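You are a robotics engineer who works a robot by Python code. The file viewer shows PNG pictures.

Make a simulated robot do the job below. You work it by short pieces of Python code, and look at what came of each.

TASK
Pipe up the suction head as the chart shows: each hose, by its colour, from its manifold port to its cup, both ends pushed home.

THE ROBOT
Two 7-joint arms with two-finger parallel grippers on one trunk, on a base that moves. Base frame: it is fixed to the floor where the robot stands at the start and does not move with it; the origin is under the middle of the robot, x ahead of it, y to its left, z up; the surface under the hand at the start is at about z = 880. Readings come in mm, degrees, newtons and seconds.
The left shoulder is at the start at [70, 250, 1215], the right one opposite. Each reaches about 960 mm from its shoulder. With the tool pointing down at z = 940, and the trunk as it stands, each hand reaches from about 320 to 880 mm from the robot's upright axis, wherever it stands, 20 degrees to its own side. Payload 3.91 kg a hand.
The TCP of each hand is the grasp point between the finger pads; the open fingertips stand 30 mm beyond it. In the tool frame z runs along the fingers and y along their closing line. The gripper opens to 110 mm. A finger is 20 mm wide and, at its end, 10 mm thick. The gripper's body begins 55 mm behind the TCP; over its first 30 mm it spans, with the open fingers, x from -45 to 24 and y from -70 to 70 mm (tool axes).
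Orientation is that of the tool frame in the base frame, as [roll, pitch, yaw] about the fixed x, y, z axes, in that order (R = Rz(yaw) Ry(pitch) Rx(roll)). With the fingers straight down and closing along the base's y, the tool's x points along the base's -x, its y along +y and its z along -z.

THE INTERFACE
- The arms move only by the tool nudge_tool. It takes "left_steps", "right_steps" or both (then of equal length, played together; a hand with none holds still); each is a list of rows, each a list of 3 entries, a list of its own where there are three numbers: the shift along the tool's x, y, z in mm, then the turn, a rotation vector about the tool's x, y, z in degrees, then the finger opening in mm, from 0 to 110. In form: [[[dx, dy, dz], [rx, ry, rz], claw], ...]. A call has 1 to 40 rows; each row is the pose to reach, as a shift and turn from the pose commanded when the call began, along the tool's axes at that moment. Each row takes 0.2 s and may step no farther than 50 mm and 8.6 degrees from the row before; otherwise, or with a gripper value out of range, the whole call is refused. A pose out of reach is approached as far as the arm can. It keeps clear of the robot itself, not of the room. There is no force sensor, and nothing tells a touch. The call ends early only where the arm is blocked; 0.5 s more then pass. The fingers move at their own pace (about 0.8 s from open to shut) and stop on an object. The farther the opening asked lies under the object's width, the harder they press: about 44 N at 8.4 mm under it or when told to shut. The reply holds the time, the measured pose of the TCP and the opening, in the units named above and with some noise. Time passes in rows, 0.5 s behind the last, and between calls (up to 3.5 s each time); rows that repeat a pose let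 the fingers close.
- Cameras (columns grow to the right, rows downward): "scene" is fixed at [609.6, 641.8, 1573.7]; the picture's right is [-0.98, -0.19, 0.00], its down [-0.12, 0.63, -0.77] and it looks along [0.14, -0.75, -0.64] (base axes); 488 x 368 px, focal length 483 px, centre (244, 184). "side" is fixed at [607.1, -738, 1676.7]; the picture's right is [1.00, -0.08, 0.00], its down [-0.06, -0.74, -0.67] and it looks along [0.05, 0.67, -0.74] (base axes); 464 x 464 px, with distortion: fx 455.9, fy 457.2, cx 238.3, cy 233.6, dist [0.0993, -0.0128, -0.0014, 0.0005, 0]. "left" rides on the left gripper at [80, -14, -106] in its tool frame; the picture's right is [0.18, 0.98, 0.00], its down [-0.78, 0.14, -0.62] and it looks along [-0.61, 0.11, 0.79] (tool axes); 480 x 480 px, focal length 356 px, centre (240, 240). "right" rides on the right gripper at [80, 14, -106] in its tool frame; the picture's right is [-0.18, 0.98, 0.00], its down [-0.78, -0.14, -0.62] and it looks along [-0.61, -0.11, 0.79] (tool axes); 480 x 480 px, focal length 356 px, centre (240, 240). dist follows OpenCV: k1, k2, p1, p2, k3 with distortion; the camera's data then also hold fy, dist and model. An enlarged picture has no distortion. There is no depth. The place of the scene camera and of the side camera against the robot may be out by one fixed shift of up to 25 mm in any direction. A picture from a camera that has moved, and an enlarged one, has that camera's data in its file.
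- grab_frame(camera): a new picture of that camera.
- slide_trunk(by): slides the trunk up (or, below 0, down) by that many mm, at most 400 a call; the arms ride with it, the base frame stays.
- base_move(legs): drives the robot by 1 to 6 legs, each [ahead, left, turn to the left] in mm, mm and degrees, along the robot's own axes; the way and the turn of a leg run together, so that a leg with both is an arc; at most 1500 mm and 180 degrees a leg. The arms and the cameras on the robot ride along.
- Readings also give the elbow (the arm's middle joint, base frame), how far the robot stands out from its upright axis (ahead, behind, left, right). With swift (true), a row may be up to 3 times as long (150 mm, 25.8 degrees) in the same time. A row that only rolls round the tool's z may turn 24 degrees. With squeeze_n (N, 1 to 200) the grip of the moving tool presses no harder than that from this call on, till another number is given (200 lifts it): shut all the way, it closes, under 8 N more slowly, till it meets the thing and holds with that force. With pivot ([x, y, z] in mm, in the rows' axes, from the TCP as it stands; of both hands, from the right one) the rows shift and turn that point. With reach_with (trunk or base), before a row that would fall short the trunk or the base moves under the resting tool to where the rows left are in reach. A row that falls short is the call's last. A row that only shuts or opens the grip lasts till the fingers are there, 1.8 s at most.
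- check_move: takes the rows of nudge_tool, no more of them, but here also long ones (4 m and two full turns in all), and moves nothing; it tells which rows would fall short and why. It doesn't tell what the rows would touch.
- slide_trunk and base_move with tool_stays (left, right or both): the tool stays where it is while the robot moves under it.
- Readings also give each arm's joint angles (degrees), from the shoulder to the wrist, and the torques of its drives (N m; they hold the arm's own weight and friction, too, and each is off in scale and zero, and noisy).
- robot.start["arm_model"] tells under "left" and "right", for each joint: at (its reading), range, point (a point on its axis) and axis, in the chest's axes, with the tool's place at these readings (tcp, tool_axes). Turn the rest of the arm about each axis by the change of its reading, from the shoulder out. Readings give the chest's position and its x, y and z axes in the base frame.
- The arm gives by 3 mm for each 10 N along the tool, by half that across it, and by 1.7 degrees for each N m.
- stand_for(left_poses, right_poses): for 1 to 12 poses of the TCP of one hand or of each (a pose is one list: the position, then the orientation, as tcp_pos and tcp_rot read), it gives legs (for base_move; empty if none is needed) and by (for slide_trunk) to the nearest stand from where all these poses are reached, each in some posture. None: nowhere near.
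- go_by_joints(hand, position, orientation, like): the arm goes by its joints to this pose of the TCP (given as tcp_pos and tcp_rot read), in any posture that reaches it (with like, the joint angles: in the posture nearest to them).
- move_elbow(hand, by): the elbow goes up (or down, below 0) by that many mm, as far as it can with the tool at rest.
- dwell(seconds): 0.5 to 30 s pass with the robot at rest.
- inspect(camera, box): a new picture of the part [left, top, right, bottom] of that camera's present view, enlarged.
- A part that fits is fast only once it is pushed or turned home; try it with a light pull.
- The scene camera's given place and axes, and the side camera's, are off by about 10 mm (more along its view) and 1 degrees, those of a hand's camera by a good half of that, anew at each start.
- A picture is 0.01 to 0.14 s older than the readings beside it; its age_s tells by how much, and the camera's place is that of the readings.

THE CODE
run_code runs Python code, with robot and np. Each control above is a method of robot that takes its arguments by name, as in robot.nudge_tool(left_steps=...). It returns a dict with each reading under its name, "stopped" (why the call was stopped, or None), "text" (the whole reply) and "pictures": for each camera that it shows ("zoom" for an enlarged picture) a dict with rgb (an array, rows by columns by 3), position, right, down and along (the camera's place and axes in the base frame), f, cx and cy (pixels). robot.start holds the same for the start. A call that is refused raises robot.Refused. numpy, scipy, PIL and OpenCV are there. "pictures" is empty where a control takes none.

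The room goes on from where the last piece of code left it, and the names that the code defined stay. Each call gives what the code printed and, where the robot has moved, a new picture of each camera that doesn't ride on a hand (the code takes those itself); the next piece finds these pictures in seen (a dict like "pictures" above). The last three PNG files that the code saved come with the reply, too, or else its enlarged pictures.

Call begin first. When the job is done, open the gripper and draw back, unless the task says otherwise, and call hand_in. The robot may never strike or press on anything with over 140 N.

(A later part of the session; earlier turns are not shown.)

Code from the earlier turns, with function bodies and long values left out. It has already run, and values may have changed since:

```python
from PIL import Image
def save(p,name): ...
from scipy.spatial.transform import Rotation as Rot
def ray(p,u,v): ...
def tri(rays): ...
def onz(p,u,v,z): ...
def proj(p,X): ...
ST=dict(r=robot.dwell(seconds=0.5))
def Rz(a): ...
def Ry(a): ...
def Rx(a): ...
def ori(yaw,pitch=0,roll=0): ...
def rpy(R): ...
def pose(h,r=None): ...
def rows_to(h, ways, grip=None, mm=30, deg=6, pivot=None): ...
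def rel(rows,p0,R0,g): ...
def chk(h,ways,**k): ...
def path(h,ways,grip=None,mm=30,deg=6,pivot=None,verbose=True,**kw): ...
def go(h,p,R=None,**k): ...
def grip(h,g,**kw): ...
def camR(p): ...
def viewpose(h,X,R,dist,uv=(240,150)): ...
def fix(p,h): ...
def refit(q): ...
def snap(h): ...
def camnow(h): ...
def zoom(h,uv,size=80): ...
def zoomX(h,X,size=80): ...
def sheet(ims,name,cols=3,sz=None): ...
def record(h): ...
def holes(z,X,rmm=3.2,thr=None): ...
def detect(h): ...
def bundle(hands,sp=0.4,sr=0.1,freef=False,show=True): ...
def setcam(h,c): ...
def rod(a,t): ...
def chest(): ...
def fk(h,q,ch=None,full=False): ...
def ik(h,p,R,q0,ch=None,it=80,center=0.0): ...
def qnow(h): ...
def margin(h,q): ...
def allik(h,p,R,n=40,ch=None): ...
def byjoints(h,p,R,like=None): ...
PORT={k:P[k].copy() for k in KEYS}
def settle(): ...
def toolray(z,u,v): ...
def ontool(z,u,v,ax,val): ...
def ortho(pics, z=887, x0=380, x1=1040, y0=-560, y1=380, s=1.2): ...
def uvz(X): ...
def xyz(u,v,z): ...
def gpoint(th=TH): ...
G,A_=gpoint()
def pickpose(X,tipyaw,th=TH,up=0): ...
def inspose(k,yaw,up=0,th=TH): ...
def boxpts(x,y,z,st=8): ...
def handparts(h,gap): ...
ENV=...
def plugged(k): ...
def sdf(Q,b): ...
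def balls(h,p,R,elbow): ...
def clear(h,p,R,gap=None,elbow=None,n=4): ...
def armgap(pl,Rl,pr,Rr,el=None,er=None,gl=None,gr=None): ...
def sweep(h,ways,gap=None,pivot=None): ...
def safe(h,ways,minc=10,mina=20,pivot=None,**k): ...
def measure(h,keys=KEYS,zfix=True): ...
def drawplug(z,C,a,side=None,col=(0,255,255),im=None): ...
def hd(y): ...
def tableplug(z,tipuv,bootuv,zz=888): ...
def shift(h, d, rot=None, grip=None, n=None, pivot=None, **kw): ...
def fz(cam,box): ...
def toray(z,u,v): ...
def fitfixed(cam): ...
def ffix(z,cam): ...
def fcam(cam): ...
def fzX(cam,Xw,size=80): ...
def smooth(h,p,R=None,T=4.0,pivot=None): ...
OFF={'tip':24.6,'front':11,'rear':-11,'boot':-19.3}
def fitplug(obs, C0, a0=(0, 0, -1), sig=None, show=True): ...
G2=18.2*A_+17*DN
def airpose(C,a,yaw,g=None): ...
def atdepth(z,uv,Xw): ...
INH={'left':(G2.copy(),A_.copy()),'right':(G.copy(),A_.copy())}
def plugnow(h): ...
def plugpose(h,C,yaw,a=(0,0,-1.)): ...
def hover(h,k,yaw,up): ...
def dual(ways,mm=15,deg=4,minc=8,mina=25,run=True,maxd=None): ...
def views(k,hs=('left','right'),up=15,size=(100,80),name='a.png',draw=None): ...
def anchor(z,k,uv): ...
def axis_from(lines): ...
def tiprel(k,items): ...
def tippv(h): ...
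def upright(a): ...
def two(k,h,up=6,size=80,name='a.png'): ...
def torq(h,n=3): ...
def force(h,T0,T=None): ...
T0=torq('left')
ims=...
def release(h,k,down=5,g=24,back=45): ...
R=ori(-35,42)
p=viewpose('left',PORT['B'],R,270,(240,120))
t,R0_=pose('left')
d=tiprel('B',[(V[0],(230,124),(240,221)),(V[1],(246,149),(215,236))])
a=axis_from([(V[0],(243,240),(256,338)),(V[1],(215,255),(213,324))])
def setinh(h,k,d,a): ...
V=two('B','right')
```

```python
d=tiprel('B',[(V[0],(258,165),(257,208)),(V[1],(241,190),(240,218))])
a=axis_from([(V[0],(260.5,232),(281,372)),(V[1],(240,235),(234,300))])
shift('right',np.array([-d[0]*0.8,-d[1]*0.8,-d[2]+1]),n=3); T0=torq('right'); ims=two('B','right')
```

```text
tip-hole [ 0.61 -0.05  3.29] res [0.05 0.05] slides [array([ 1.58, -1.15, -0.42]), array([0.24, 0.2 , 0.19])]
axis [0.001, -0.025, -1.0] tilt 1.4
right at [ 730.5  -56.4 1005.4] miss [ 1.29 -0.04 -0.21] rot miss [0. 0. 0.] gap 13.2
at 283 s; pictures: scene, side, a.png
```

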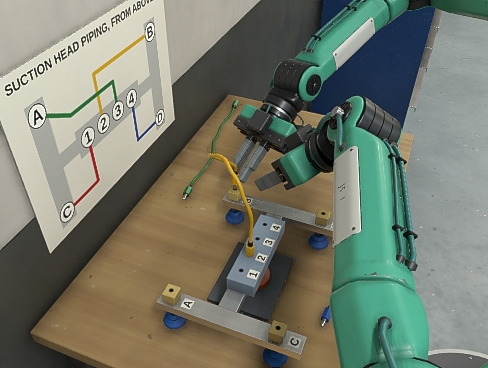

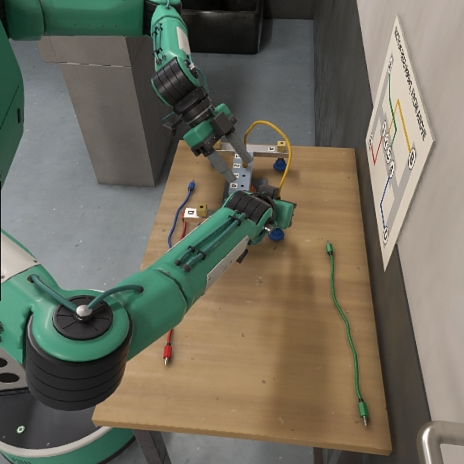

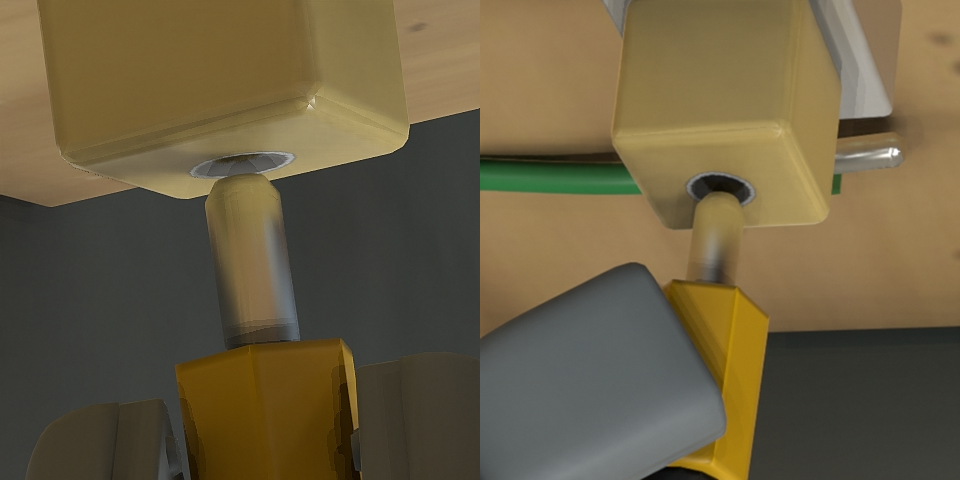

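```python
def push(h,k,steps,fmax=22):
    ims=[]
    for dz in steps:
        shift(h,[0,0,-dz],n=5); F=force(h,T0); print('F',F); ims+=two(k,h)
        if np.linalg.norm(F)>fmax: break
    sheet(ims[0::2]+ims[1::2],'a.png',len(ims)//2); return ims
ims=push('right','B',[7,7,5],12)
```

```text
right at [728.4 -57.2 998.9] miss [-2.2 -0.8  0.4] rot miss [ 0.2  -0.04  0.08] gap 13.2 
F [ 1.03  0.8  -3.9 ]
right at [728.8 -57.3 995.5] miss [ 0.3 -0.1  3.6] rot miss [ 0.15 -0.14 -0.08] gap 13.2 
F [ 0.94  0.   -7.53]
right at [729.7 -57.2 993. ] miss [0.9 0.1 2.6] rot miss [ 0.39 -0.33  0.14] gap 13.2 
F [  1.8    0.42 -12.71]
at 292 s; pictures: scene, side, a.png
```

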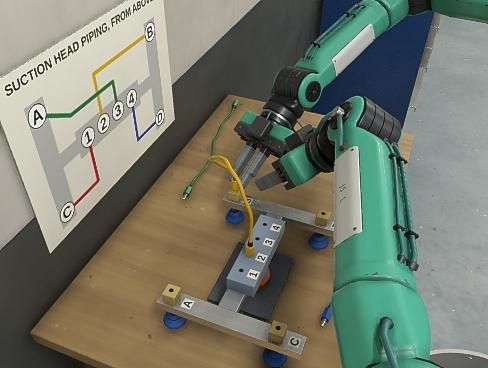

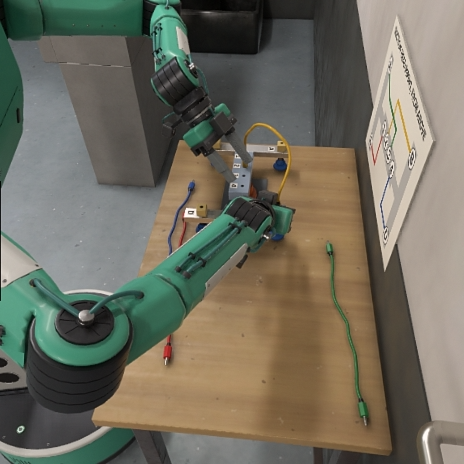

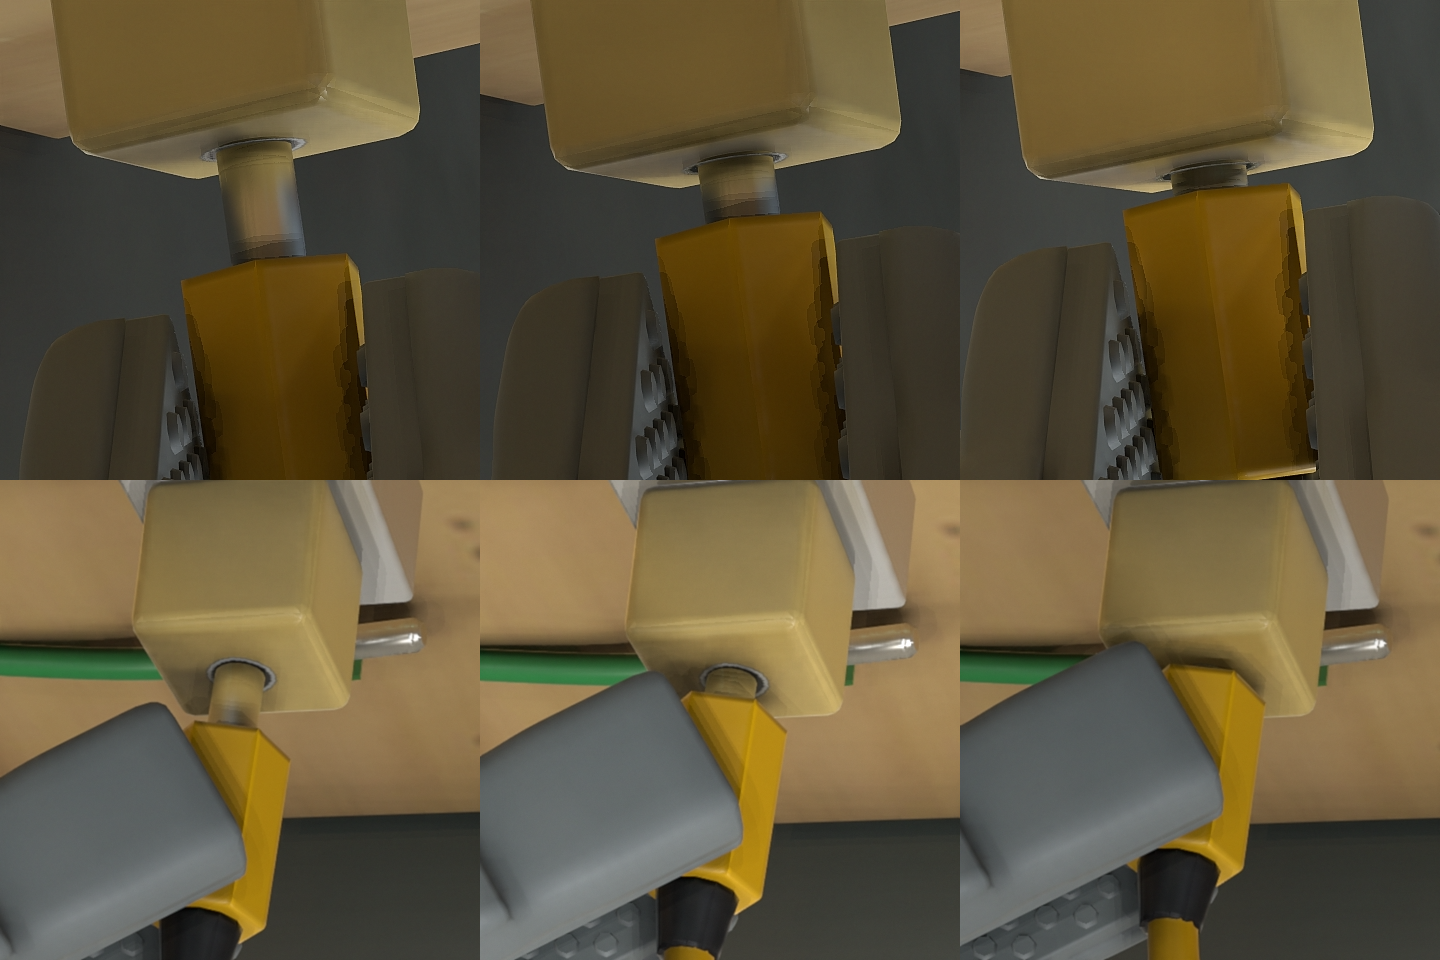

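```python
ims=push('right','B',[3,3],20)
```

```text
right at [730.2 -56.  989.4] miss [ 0.3  0.3 -0.4] rot miss [-0.06  0.1   0.08] gap 13.2 
F [  1.3    0.28 -11.08]
right at [730.3 -55.8 988.9] miss [0.1 0.2 2.6] rot miss [ 0.45 -0.23 -0.1 ] gap 13.2 
F [  1.57  -0.66 -15.64]
at 298 s; pictures: scene, side, a.png
```

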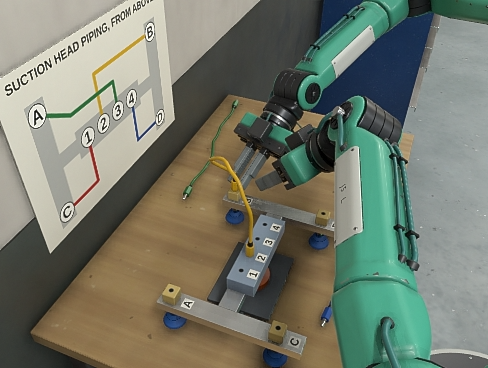

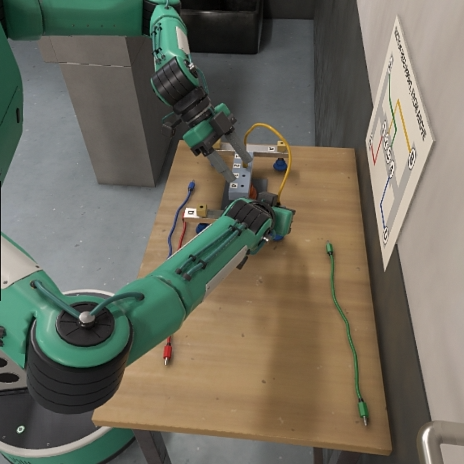

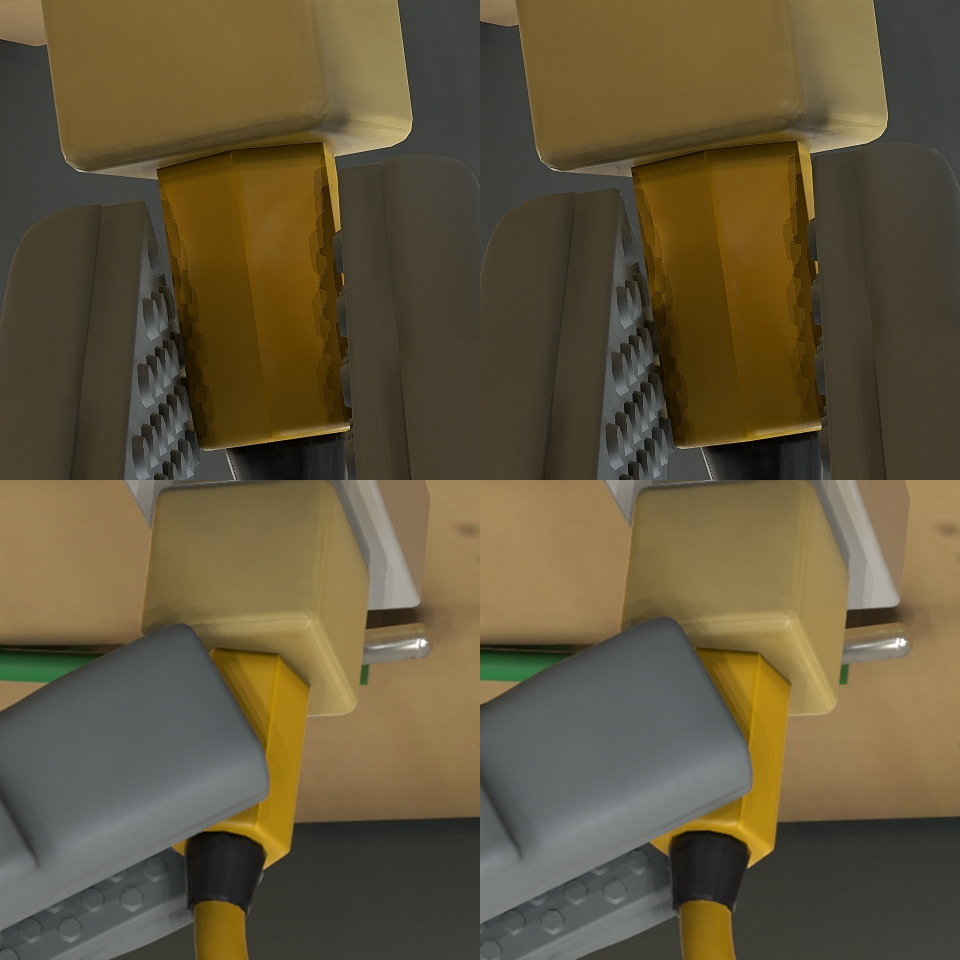

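```python
ims=push('right','B',[-9,-2.5],20)
```

```text
right at [731.3 -55.8 988.4] miss [ 0.4  0.3 -8.6] rot miss [-0.81  0.61 -0.05] gap 13.2 
F [ 0.74 -2.35 -0.21]
right at [730.  -55.8 989.1] miss [-1.3  0.  -1.9] rot miss [-0.42  0.28 -0.02] gap 13.2 
F [3.16 0.66 8.56]
at 303 s; pictures: scene, side, a.png
```

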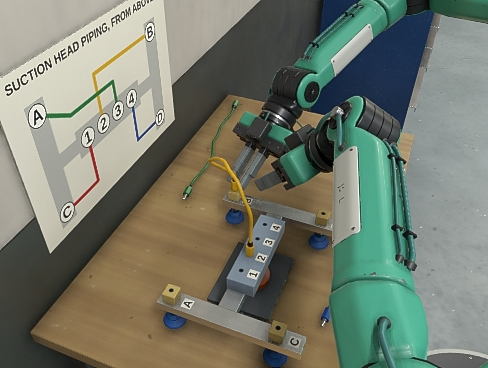

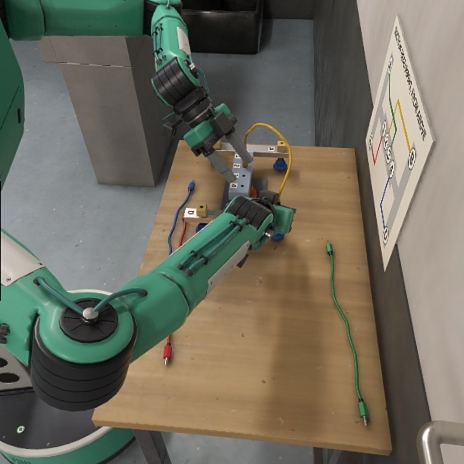

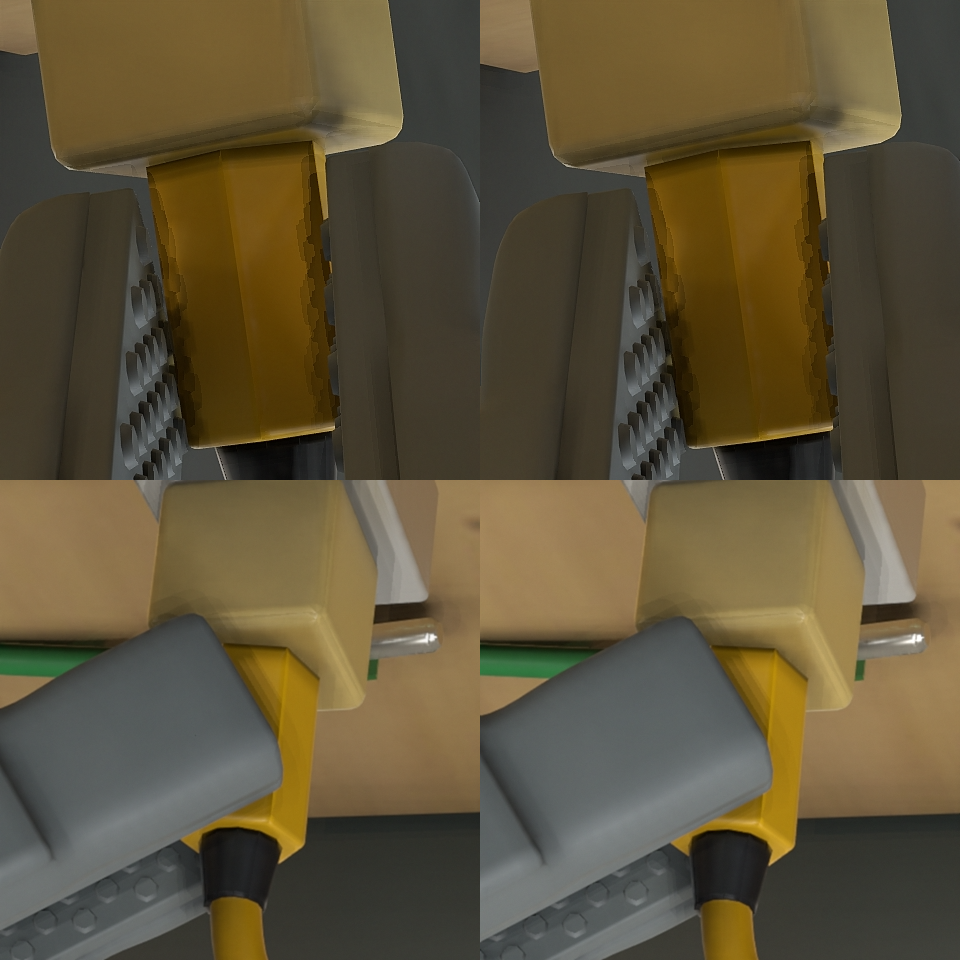

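```python
release('right','B',down=3.5)
t,R=pose('left'); LPARK=((560,330,1100),ori(-35,42))
safe('left',[(t+[-80,40,20],R),LPARK],grip=50)
t,R=pose('right')
safe('right',[(t+[-20,-80,40],R),((700,-220,1080),ori(0,10))],grip=40)
X=np.array([855,-92,888.]); ty=88
for y in (88,80,75): print(y,clear('right',*pickpose(X,y),gap=30),)
w=[((760,-190,1060),ori(-60,-15)),pickpose(X,82,up=70)]; print(chk('right',w),sweep('right',w))
```

```text
right at [729.8 -56.  989. ] miss [-0.2 -0.3  3.3] rot miss [ 0.57 -0.42  0.04] gap 13.2 
right gap 24.1 None
right at [ 711.2  -87.8 1014.9] miss [-1.97  0.57  1.47] rot miss [0. 0. 0.] gap 24.1 
clear (73.4, 'tip', 'manifold', 0) arms 68.4
left at [ 558.1  329.9 1099.8] err 1.9 mm 0.1 deg gap 50.6 q [72.4, 83.8, -77.9, 136.6, 68.8, -48.1, 24.1] elbow [209.2, 688.1, 1260.6]
clear (44.1, 'tip', 'plugB', 0) arms 378.5
right at [ 700.  -222.7 1079.8] err 2.7 mm 0.4 deg gap 39.9 q [101.8, 48.9, -106.7, 102.8, 87.2, -74.7, 54.1] elbow [422.1, -497.0, 1326.4]
88 [(1.5, 'tip', 'table'), (4.4, 'arm', 'wall'), (6.7, 'body', 'wall'), (14.6, 'finger', 'table')]
80 [(1.5, 'tip', 'table'), (14.6, 'finger', 'table'), (22.2, 'body', 'wall'), (24.0, 'arm', 'wall')]
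75 [(1.5, 'tip', 'table'), (14.6, 'finger', 'table'), (26.5, 'body', 'wall'), (36.2, 'arm', 'wall')]
every row is in reach ((18.2, 'body', 'wall', 16), 434.1)
at 315 s; pictures: scene, side
```

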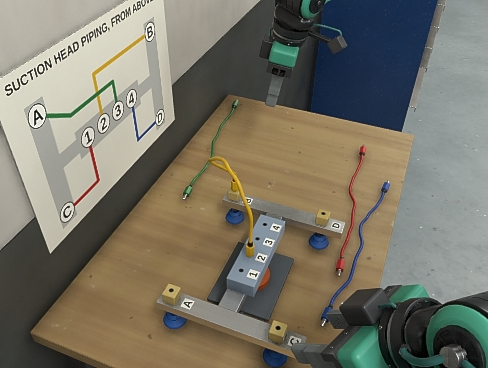

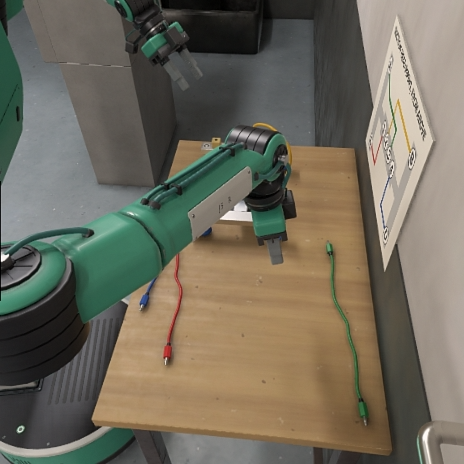

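```python
for a_,b_ in [((50,252),(366,137)),((174,125),(385,270))]:
    Xc,e=tri([ray(fcam('scene'),*a_),ray(fcam('side'),*b_)]); print('chart',uvz(Xc),e)
w=[((740,-190,1060),ori(-60,-15)),pickpose(X+[-25,0,0],72,up=70)]
safe('right',w,grip=36); settle()
z=zoomX('right',X,110); f=snap('right'); sheet([drawplug(z,X,hd(ty)),f],'a.png')
```

```text
chart [293.76 141.84 978.27] [0.32411449372491613, 0.3241144937252653]
chart [ 295.09 -272.41  964.12] [1.6896537733850374, 1.6896537733850572]
clear (53.3, 'body', 'wall', 16) arms 430.6
right at [ 824.9 -108.1  981.3] err 1.6 mm 0.3 deg gap 36.1 q [81.9, 35.2, -98.5, 71.4, 118.8, -45.4, 128.9] elbow [484.1, -425.0, 1225.5]
at 320 s; pictures: scene, side, a.png
```

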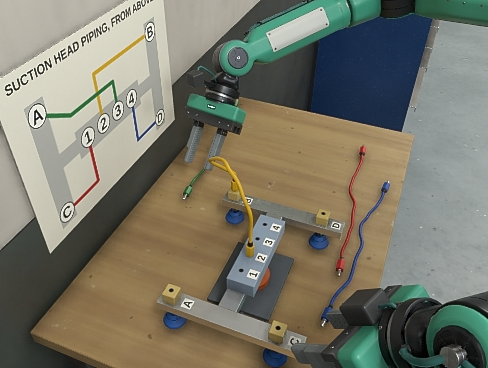

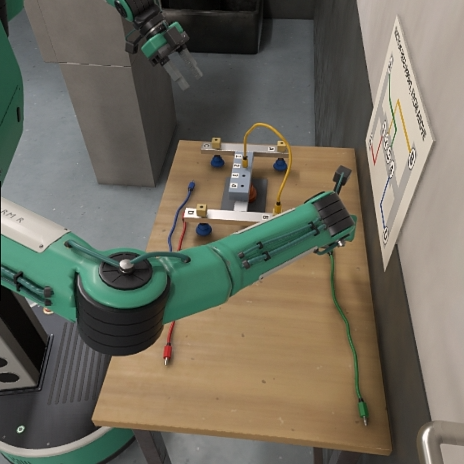

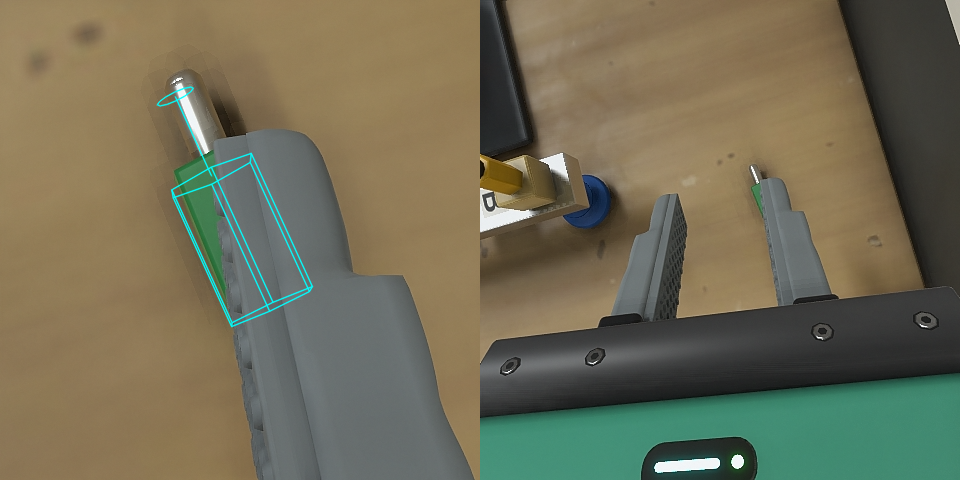

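```python
ENV['wall']=((293,400),(-1500,1500),(0,2500))
X=np.array([856.3,-89.3,888.])
safe('right',[pickpose(X,74,up=25)],grip=34,mm=12); settle()
z=zoomX('right',X,120); sheet([drawplug(z,X,hd(ty)),fzX('scene',X+[0,-40,40],110)],'a.png')
```

```text
clear (19.4, 'body', 'wall', 2) arms 442.1
right at [ 850.1 -107.5  936.9] err 1.3 mm 0.4 deg gap 33.9 q [76.1, 29.6, -94.5, 59.1, 121.7, -48.8, 118.3] elbow [495.4, -391.5, 1187.8]
at 322 s; pictures: scene, side, a.png
```

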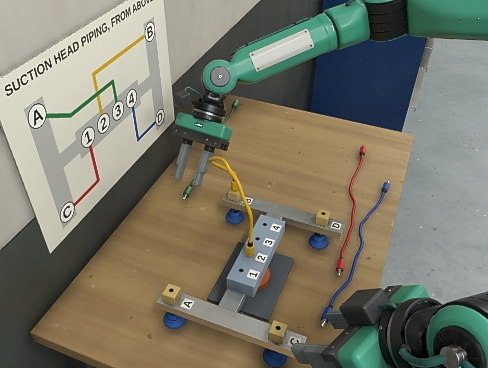

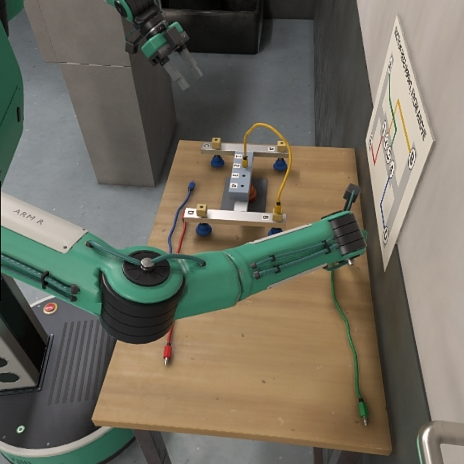

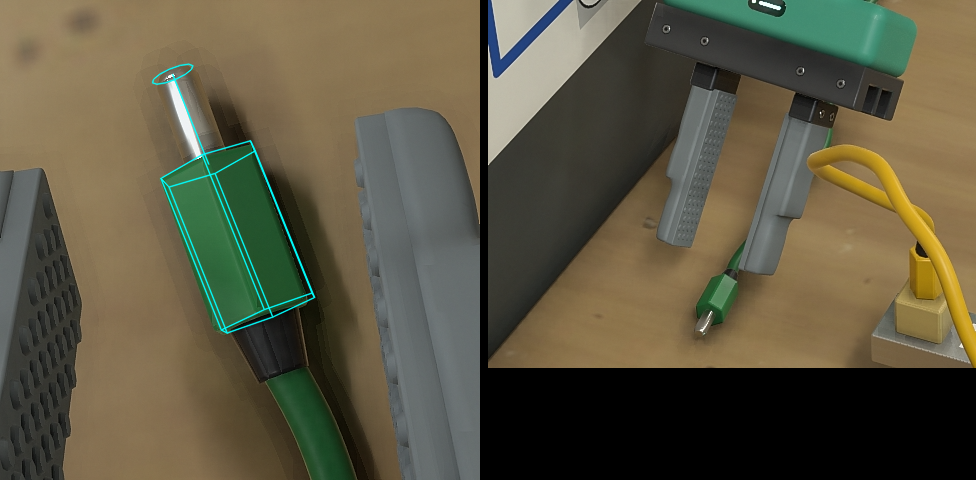

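```python
X,ty=tableplug(z,(171,73),(283,374))
def downgrab(h,X,yaw,g=None):
    p,R=pickpose(X,yaw); t,Rn=pose(h); print(clear(h,p,R))
    shift(h,p-t,np.degrees(Rot.from_matrix(R@Rn.T).as_rotvec()),n=5,grip=g); settle()
    z1=zoomX(h,X,120); grip(h,0); settle(); z2=zoomX(h,X,120); t,R=pose(h); INH[h]=(G.copy(),A_.copy())
    sheet([z1,drawplug(z2,t+R@G,R@A_,R[:,1]),fzX('scene',X),fzX('side',X)],'a.png',2)
downgrab('right',X+[1,0,0],75)
```

```text
plug [855.54 -89.34 888.  ] yaw 86.6 len 44.1
[(1.5, 'tip', 'table'), (14.6, 'finger', 'table'), (18.5, 'body', 'wall'), (28.2, 'arm', 'wall')]
right at [ 851.4 -105.8  909.8] miss [-0.37  1.36 -1.61] rot miss [-0.25 -0.17  0.01] gap 33.9 
right gap 13.8 None
at 325 s; pictures: scene, side, a.png
```

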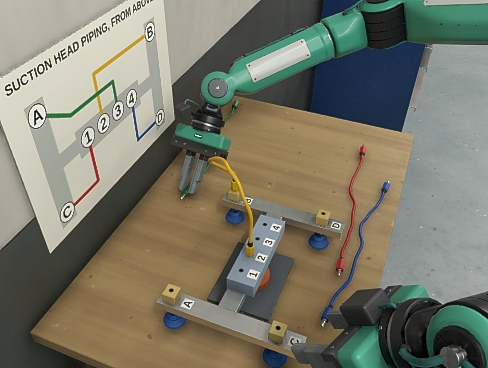

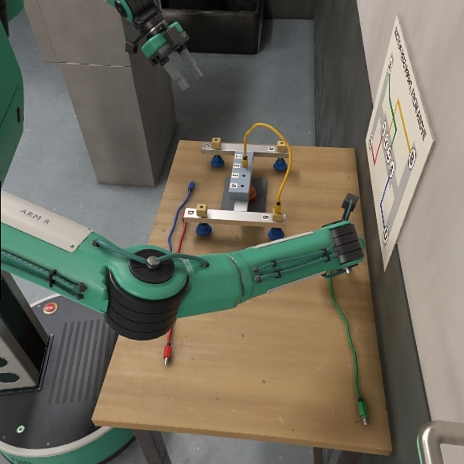

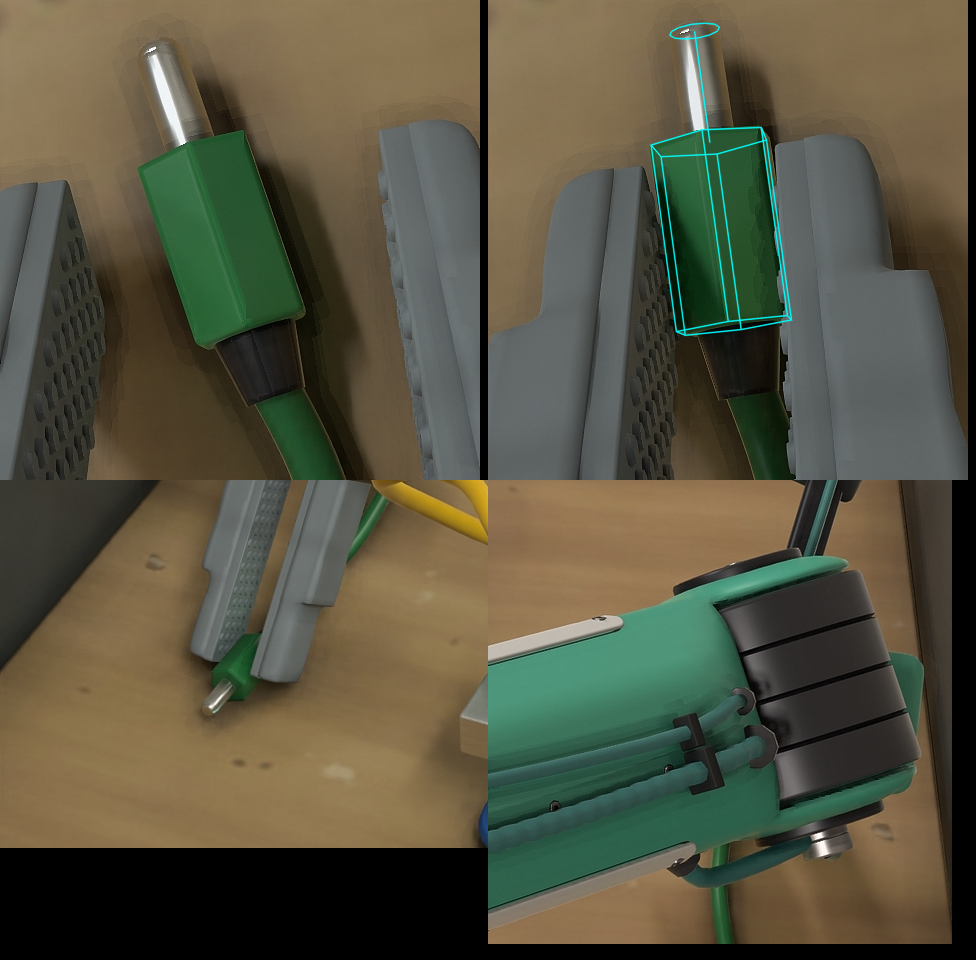

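```python
t,R=pose('right')
safe('right',[(t+[-3,0,30],R),((825,-130,1000),R),((790,-210,1120),ori(-100,-25)),((760,-290,1220),ori(-95,-15)),((720,-290,1290),ori(-80,-5))],minc=-1,mm=14,deg=4)
```

```text
clear (15.9, 'tip', 'table', 0) arms 453.8
right at [ 719.9 -292.2 1288.2] err 2.8 mm 0.5 deg gap 13.7 q [117.6, 47.5, -102.0, 81.1, 111.6, -98.8, 114.2] elbow [406.9, -492.9, 1401.0]
at 333 s; pictures: scene, side
```

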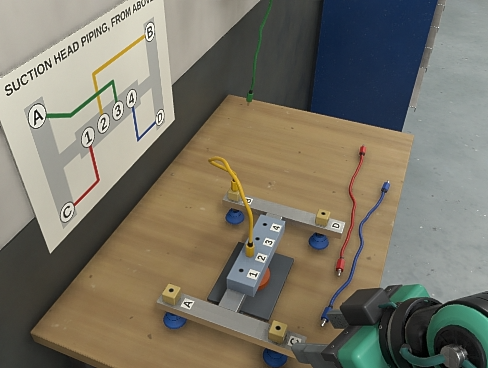

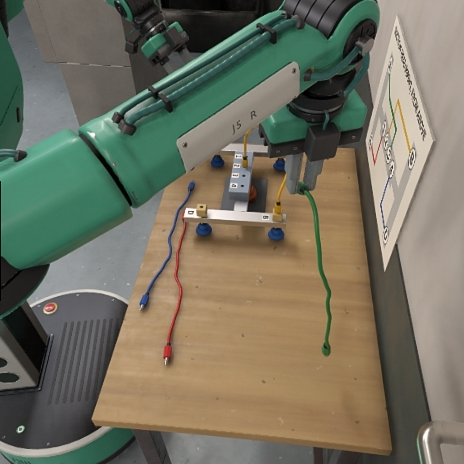

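```python
smooth('right',(620,-290,1320),ori(-10,10),T=7)
smooth('right',(570,-190,1335),ori(55,30),T=7)
Xh=np.array([625,-110,1026.]); RL=ori(-45,50); pg=Xh-RL@G2
safe('left',[((560,150,1110),ori(-45,45)),(pg-RL[:,2]*35-hd(-45)*35,RL)],grip=50)
ST['r']=robot.dwell(seconds=25)
V3=[zoomX('left',Xh,130),fzX('scene',Xh),fzX('side',Xh)]
sheet(V3,'a.png',3)
```

```text
right [ 620.1 -287.2 1321.3] None [122.7, 58.0, -94.9, 105.1, 104.2, -102.1, 57.9]
right [ 569.9 -190.9 1334.7] None [116.5, 63.0, -83.3, 117.9, 113.5, -80.8, 5.1]
clear (83.6, 'tip', 'blkD', 18) arms 197.9
left at [ 569.1  -52.3 1067.7] err 2.2 mm 0.2 deg gap 50.6 q [69.7, 21.3, -84.7, 123.4, 30.7, -69.8, 59.5] elbow [507.2, 418.5, 1142.7]
at 380 s; pictures: scene, side, a.png
```

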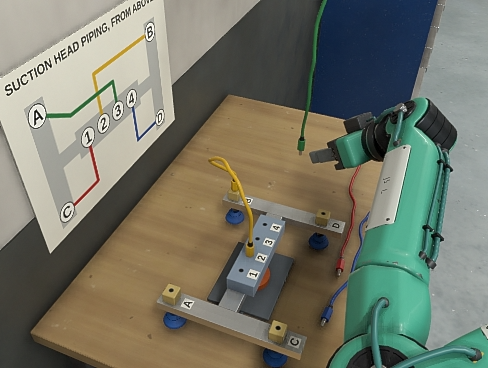

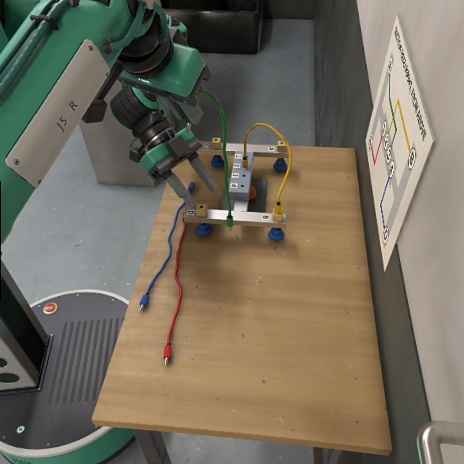

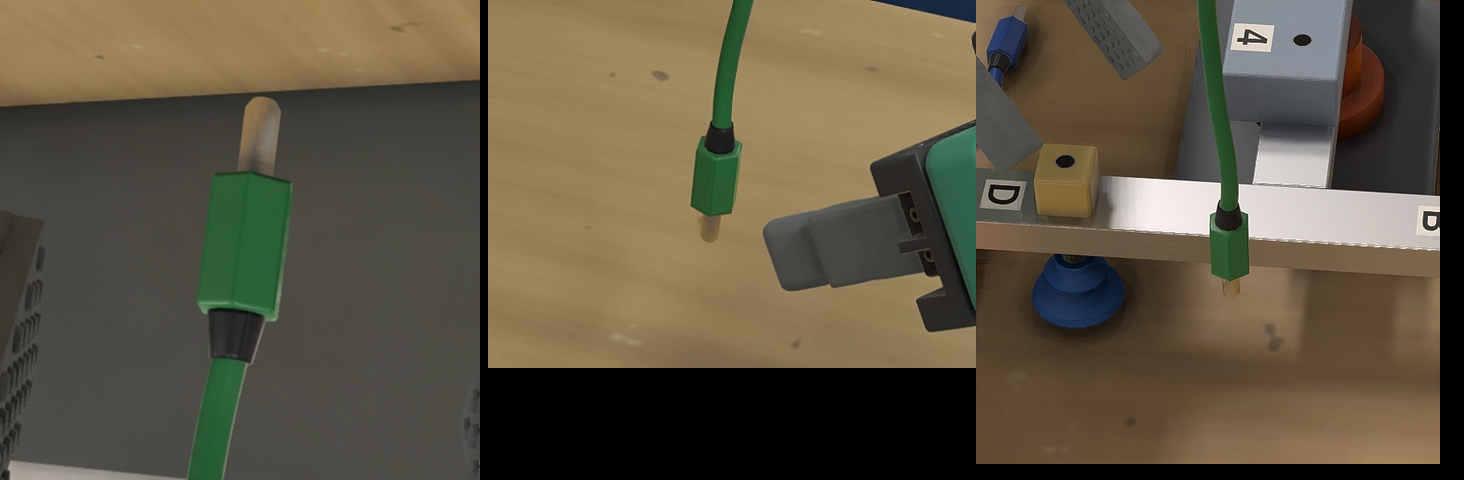

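```python
C,a,sl=fitplug([(V3[0],dict(tip=(263,101),front=(253,182),rear=(238,308),boot=(230,357))),(V3[1],dict(boot=(234,126),tip=(221,237))),(V3[2],dict(boot=(253,208),tip=(256,293)))],Xh)
def around(h,C,a,yaw,g=34):
    p,R=airpose(C,a,yaw)
    ok=safe(h,[(p-R[:,2]*18-hd(yaw)*22,R),(p,R)],grip=g,mm=10); ST['r']=robot.dwell(seconds=1)
    V3=[zoomX(h,C,130),fzX('scene',C),fzX('side',C)]
    t,R=pose(h); sheet([drawplug(v,t+R@G2,R@A_,R[:,1]) for v in V3],'a.png',3); return V3
V3=around('left',C,a,-42)
```

```text
C [ 632.1  -114.82 1024.63] a [0.002, -0.005, -1.0] tilt 0.3 sd [0.84 0.77 0.31] [0.85 0.64] slides [ 0.    0.   -0.   -1.07 -0.58  0.57 -0.07 -0.17 -0.38] maxres 1.4
clear (77.3, 'cam', 'blkD', 3) arms 158.3
left at [ 620.2 -103.2 1042.6] err 0.8 mm 0.3 deg gap 34.4 q [68.5, 13.8, -85.4, 109.9, 28.6, -66.2, 59.0] elbow [517.4, 367.0, 1133.9]
at 383 s; pictures: scene, side, a.png
```

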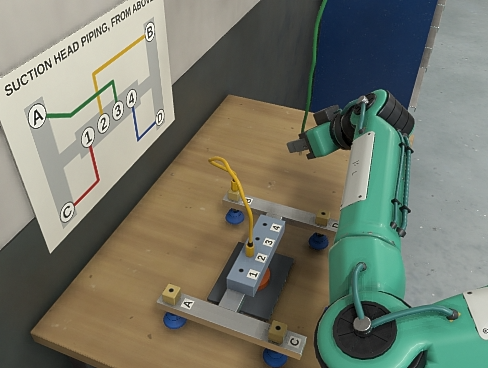

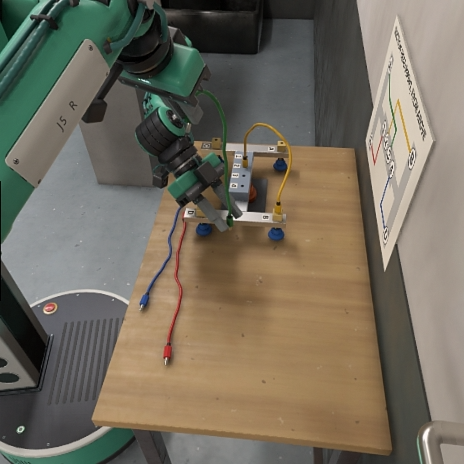

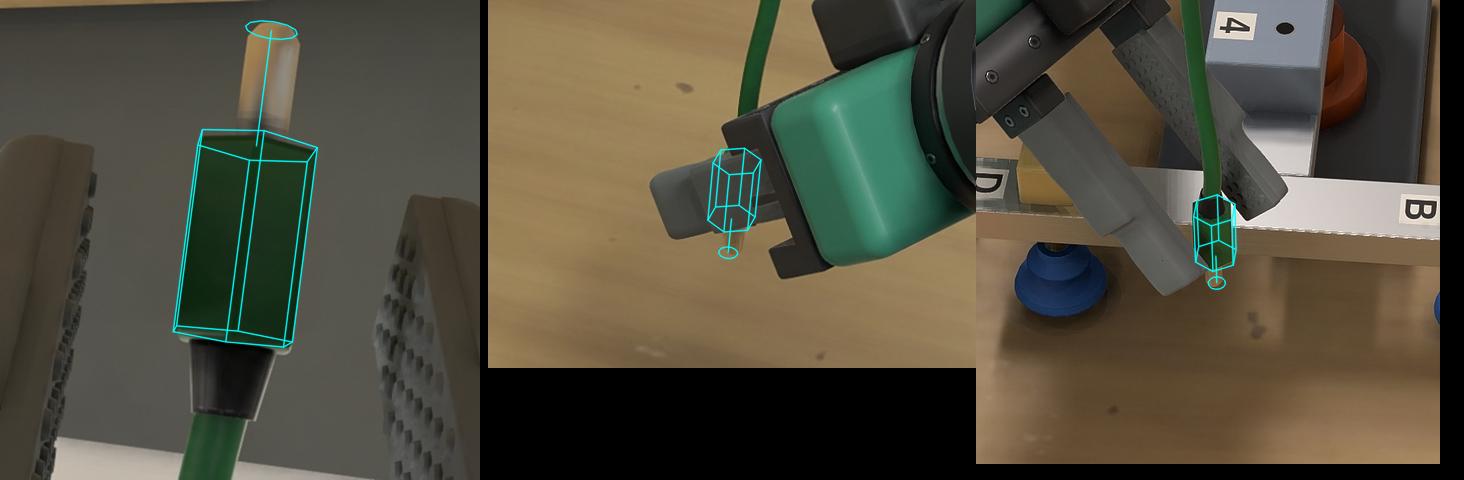

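```python
shift('left',[0,0,0.7],grip=22); grip('left',0); settle(); INH['left']=(G2.copy(),A_.copy())
t,R=pose('left'); z=zoomX('left',t+R@G2,130); Image.fromarray(drawplug(z,t+R@G2,R@A_,R[:,1])).save('b.png')
ENV['yhose']=((-8,25),(-10,26),(998,1120)); ENV['yhose2']=((10,110),(-135,5),(1040,1130))
ok=dual([(plugpose('left',(625,10,1060),-50),plugpose('right',(600,-130,1250),45)),(plugpose('left',(640,160,1070),-60),plugpose('right',(615,-10,1140),15)),(plugpose('left',(665,245,1050),-62),plugpose('right',xyz(-40,-22,1030),0))],maxd=315)
```

```text
left at [ 620.3 -102.6 1044. ] miss [0.1 0.7 0.7] rot miss [0. 0. 0.] gap 22.5 
left gap 13.1 None
32 rows; clear (17.9, 'tip', 'yhose', 'left', 15) arms 91.5 boot distance 158..285 every row is in reach
left [ 655.2  257.8 1067.9] [76.6, 66.3, -86.5, 114.6, 99.0, -36.0, -23.3] 12.8
right [ 612.    94.3 1047.8] [86.0, 10.5, -102.3, 115.6, 33.1, -95.3, 107.8] 13.7
at 392 s; pictures: scene, side, b.png
```

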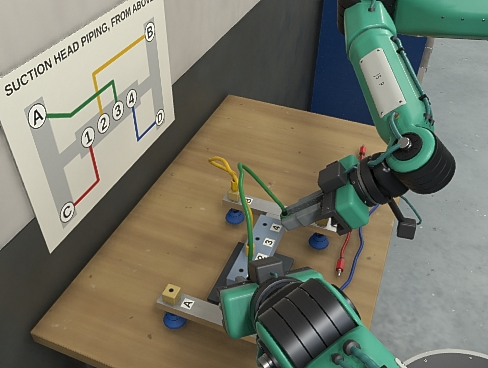

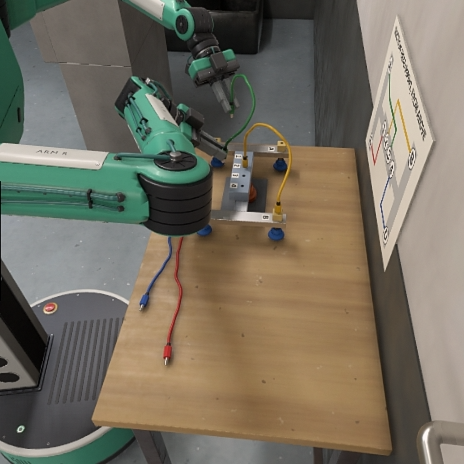

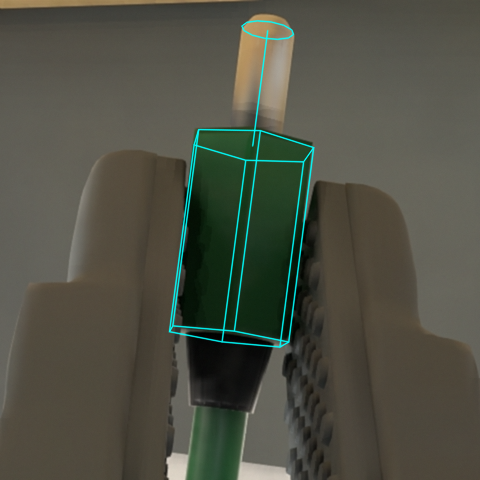

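```python
settle(); C,a=plugnow('right')
V=[zoomX('right',C,130),zoomX('left',C,90),fzX('scene',C),fzX('side',C)]
t,R=pose('right'); sheet([drawplug(v,C,a,R[:,1]) for v in V],'a.png',2)
```

```text
at 393 s; pictures: scene, side, a.png
```

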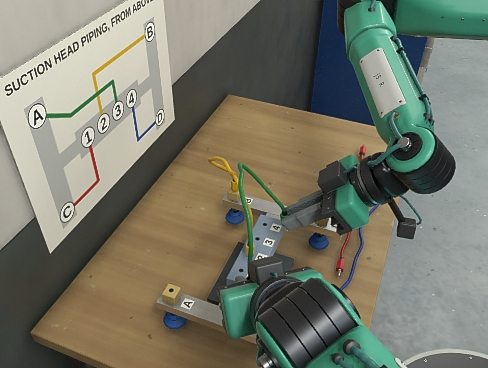

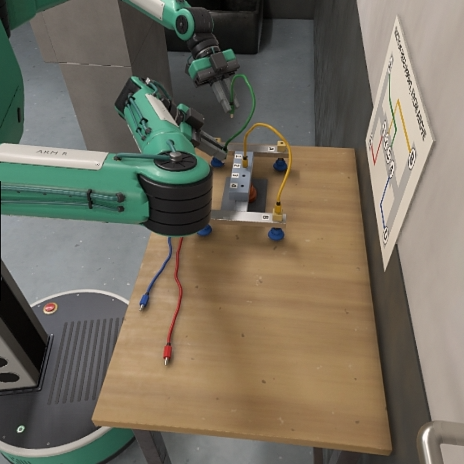

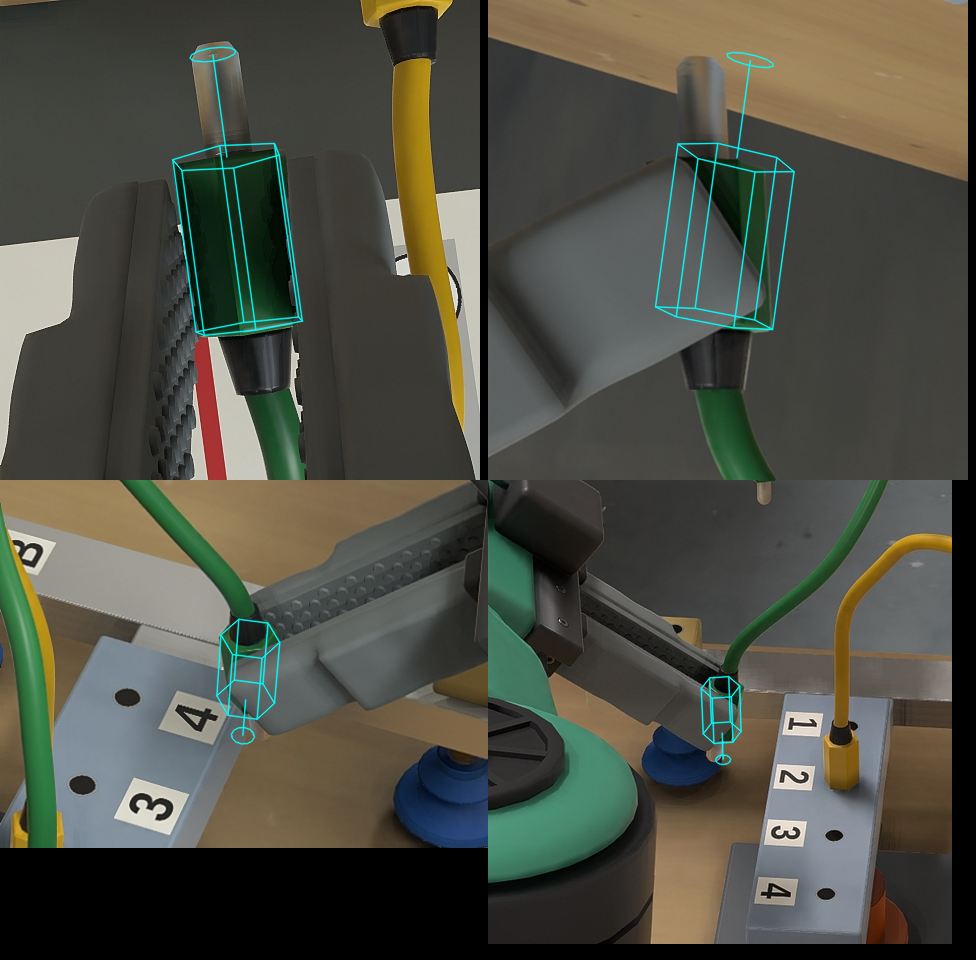

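```python
C2,a2,sl=fitplug([(V[0],dict(tip=(213,45),front=(228,163),rear=(251,323),boot=(264,390))),(V[1],dict(tip=(212,60),boot=(229,385))),(V[3],dict(tip=(226,277),boot=(242,193)))],C)
def upd(h,C2,a2):
    t,R=pose(h); c=R.T@(C2-t); a=R.T@a2; INH[h]=(c,a); print('in hand',c,a,'theta %.1f'%np.degrees(np.arctan2(a[2],a[0])),'corner behind front %.1f'%(11-(np.array([10,0,30])-c)@a))
upd('right',C2,a2)
p,R=hover('right','3',-6,10); print(clear('right',p,R,n=5)); print(clear('right',*hover('right','3',-6,-13.6),n=6)); print(chk('right',[(p,R)]))
```

```text
C [ 635.27   94.69 1029.38] a [-0.183, 0.006, -0.983] tilt 10.6 sd [0.81 0.15 0.19] [0.5 0.4] slides [ 0.    0.   -0.   -1.62 -1.62  0.8   0.57 -0.11 -0.33] maxres 3.3
in hand [-1.    0.26 29.67] [0.87 0.01 0.5 ] theta 29.7 corner behind front 1.3
[(-8.5, 'tip', 'yhose'), (3.3, 'finger', 'yhose'), (12.8, 'tip', 'plug2'), (16.5, 'finger', 'plug2'), (24.8, 'tip', 'manifold')]
[(1.2, 'tip', 'manifold'), (3.6, 'finger', 'yhose'), (4.3, 'tip', 'yhose'), (7.8, 'finger', 'plug2'), (9.2, 'finger', 'manifold'), (12.1, 'tip', 'plug2')]
every row is in reach
at 393 s; pictures: scene, side
```

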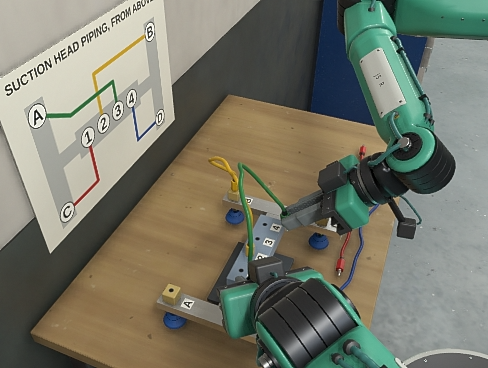

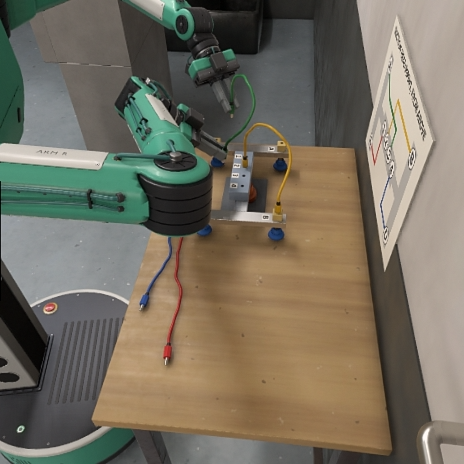

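```python
ENV['yhose']=((-6,15),(10,26),(998,1080))
safe('right',[hover('right','3',-6,12)],minc=5,mm=8,deg=3); ST['r']=robot.dwell(seconds=1)
V=views('3',hs=('right','left'),up=12,size=(110,80))
```

```text
clear (8.4, 'finger', 'yhose', 2) arms 68.8
right at [ 652.4   89.5 1020.3] err 1.5 mm 0.5 deg gap 13.7 q [83.1, 7.4, -108.4, 107.8, 21.3, -98.7, 113.6] elbow [545.3, -240.9, 1221.5]
at 395 s; pictures: scene, side, a.png
```

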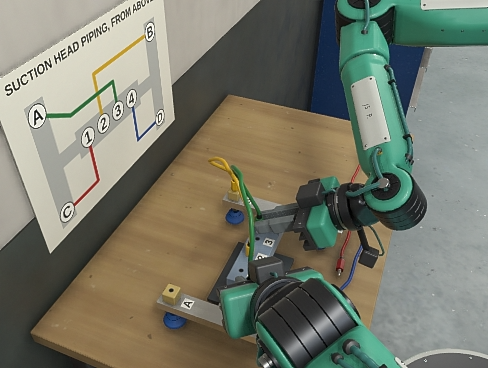

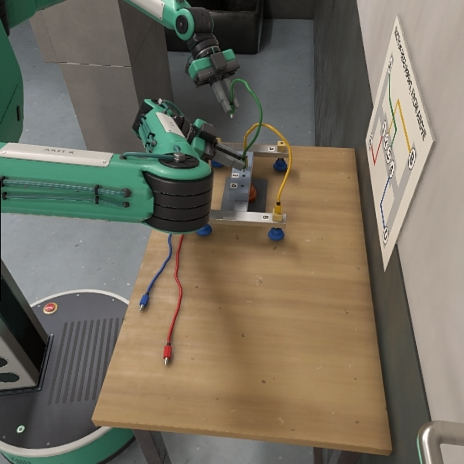

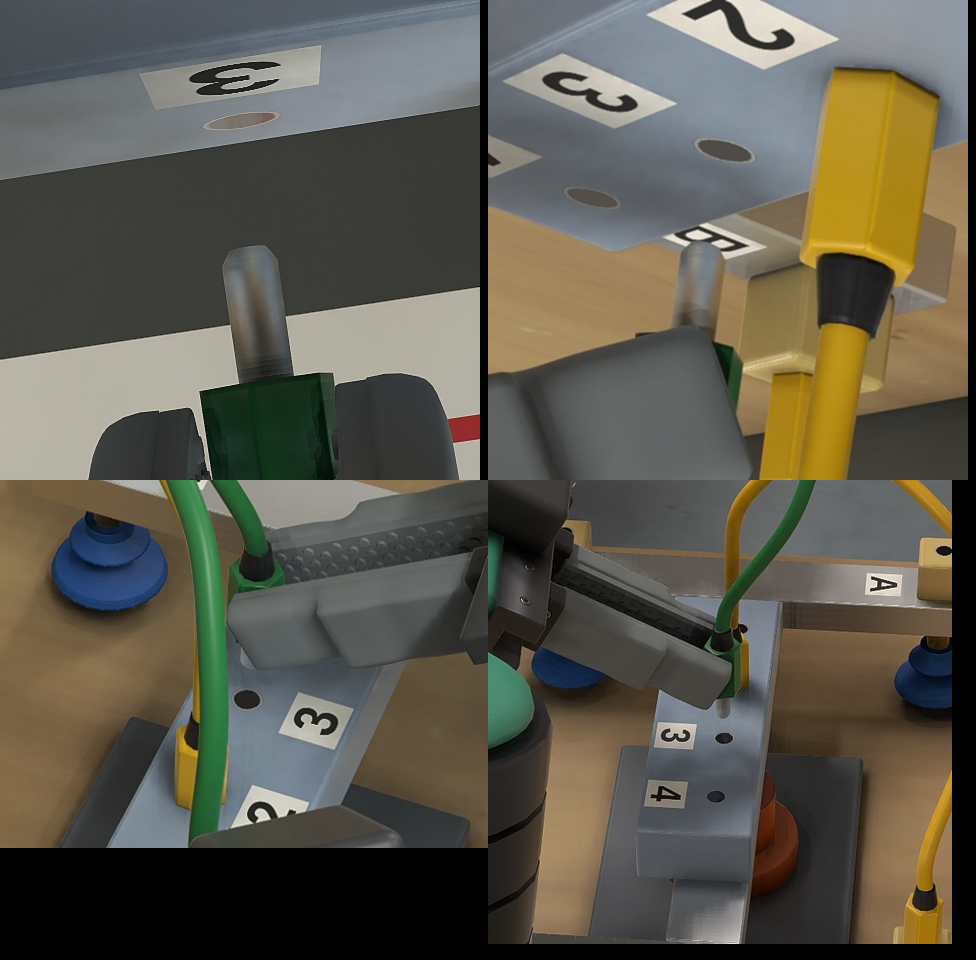

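```python
d=tiprel('3',[(V[0],(242,121),(248,247)),(V[1],(237,151),(217,246)),(V[3],(236,258),(236,234))])
a=axis_from([(V[0],(250,264),(266,376)),(V[1],(215,262),(206,326))])
shift('right',np.array([0,0,2])-d,rot=upright(a)*0.8,pivot=tippv('right'),n=5); T0=torq('right')
V=two('3','right')
```

```text
tip-hole [-0.32 -1.13 13.1 ] res [0.22 0.25 0.41] slides [array([-0.36, -1.8 , -0.03]), array([ 1.68,  0.6 , -0.11]), array([-0.15, -0.09, -0.12])]
axis [0.002, 0.004, -1.0] tilt 0.2
right at [ 652.7   87.  1008.8] miss [ 0.03 -3.83 -0.43] rot miss [ 0.11 -0.07 -0.09] gap 13.7
at 398 s; pictures: scene, side, a.png
```

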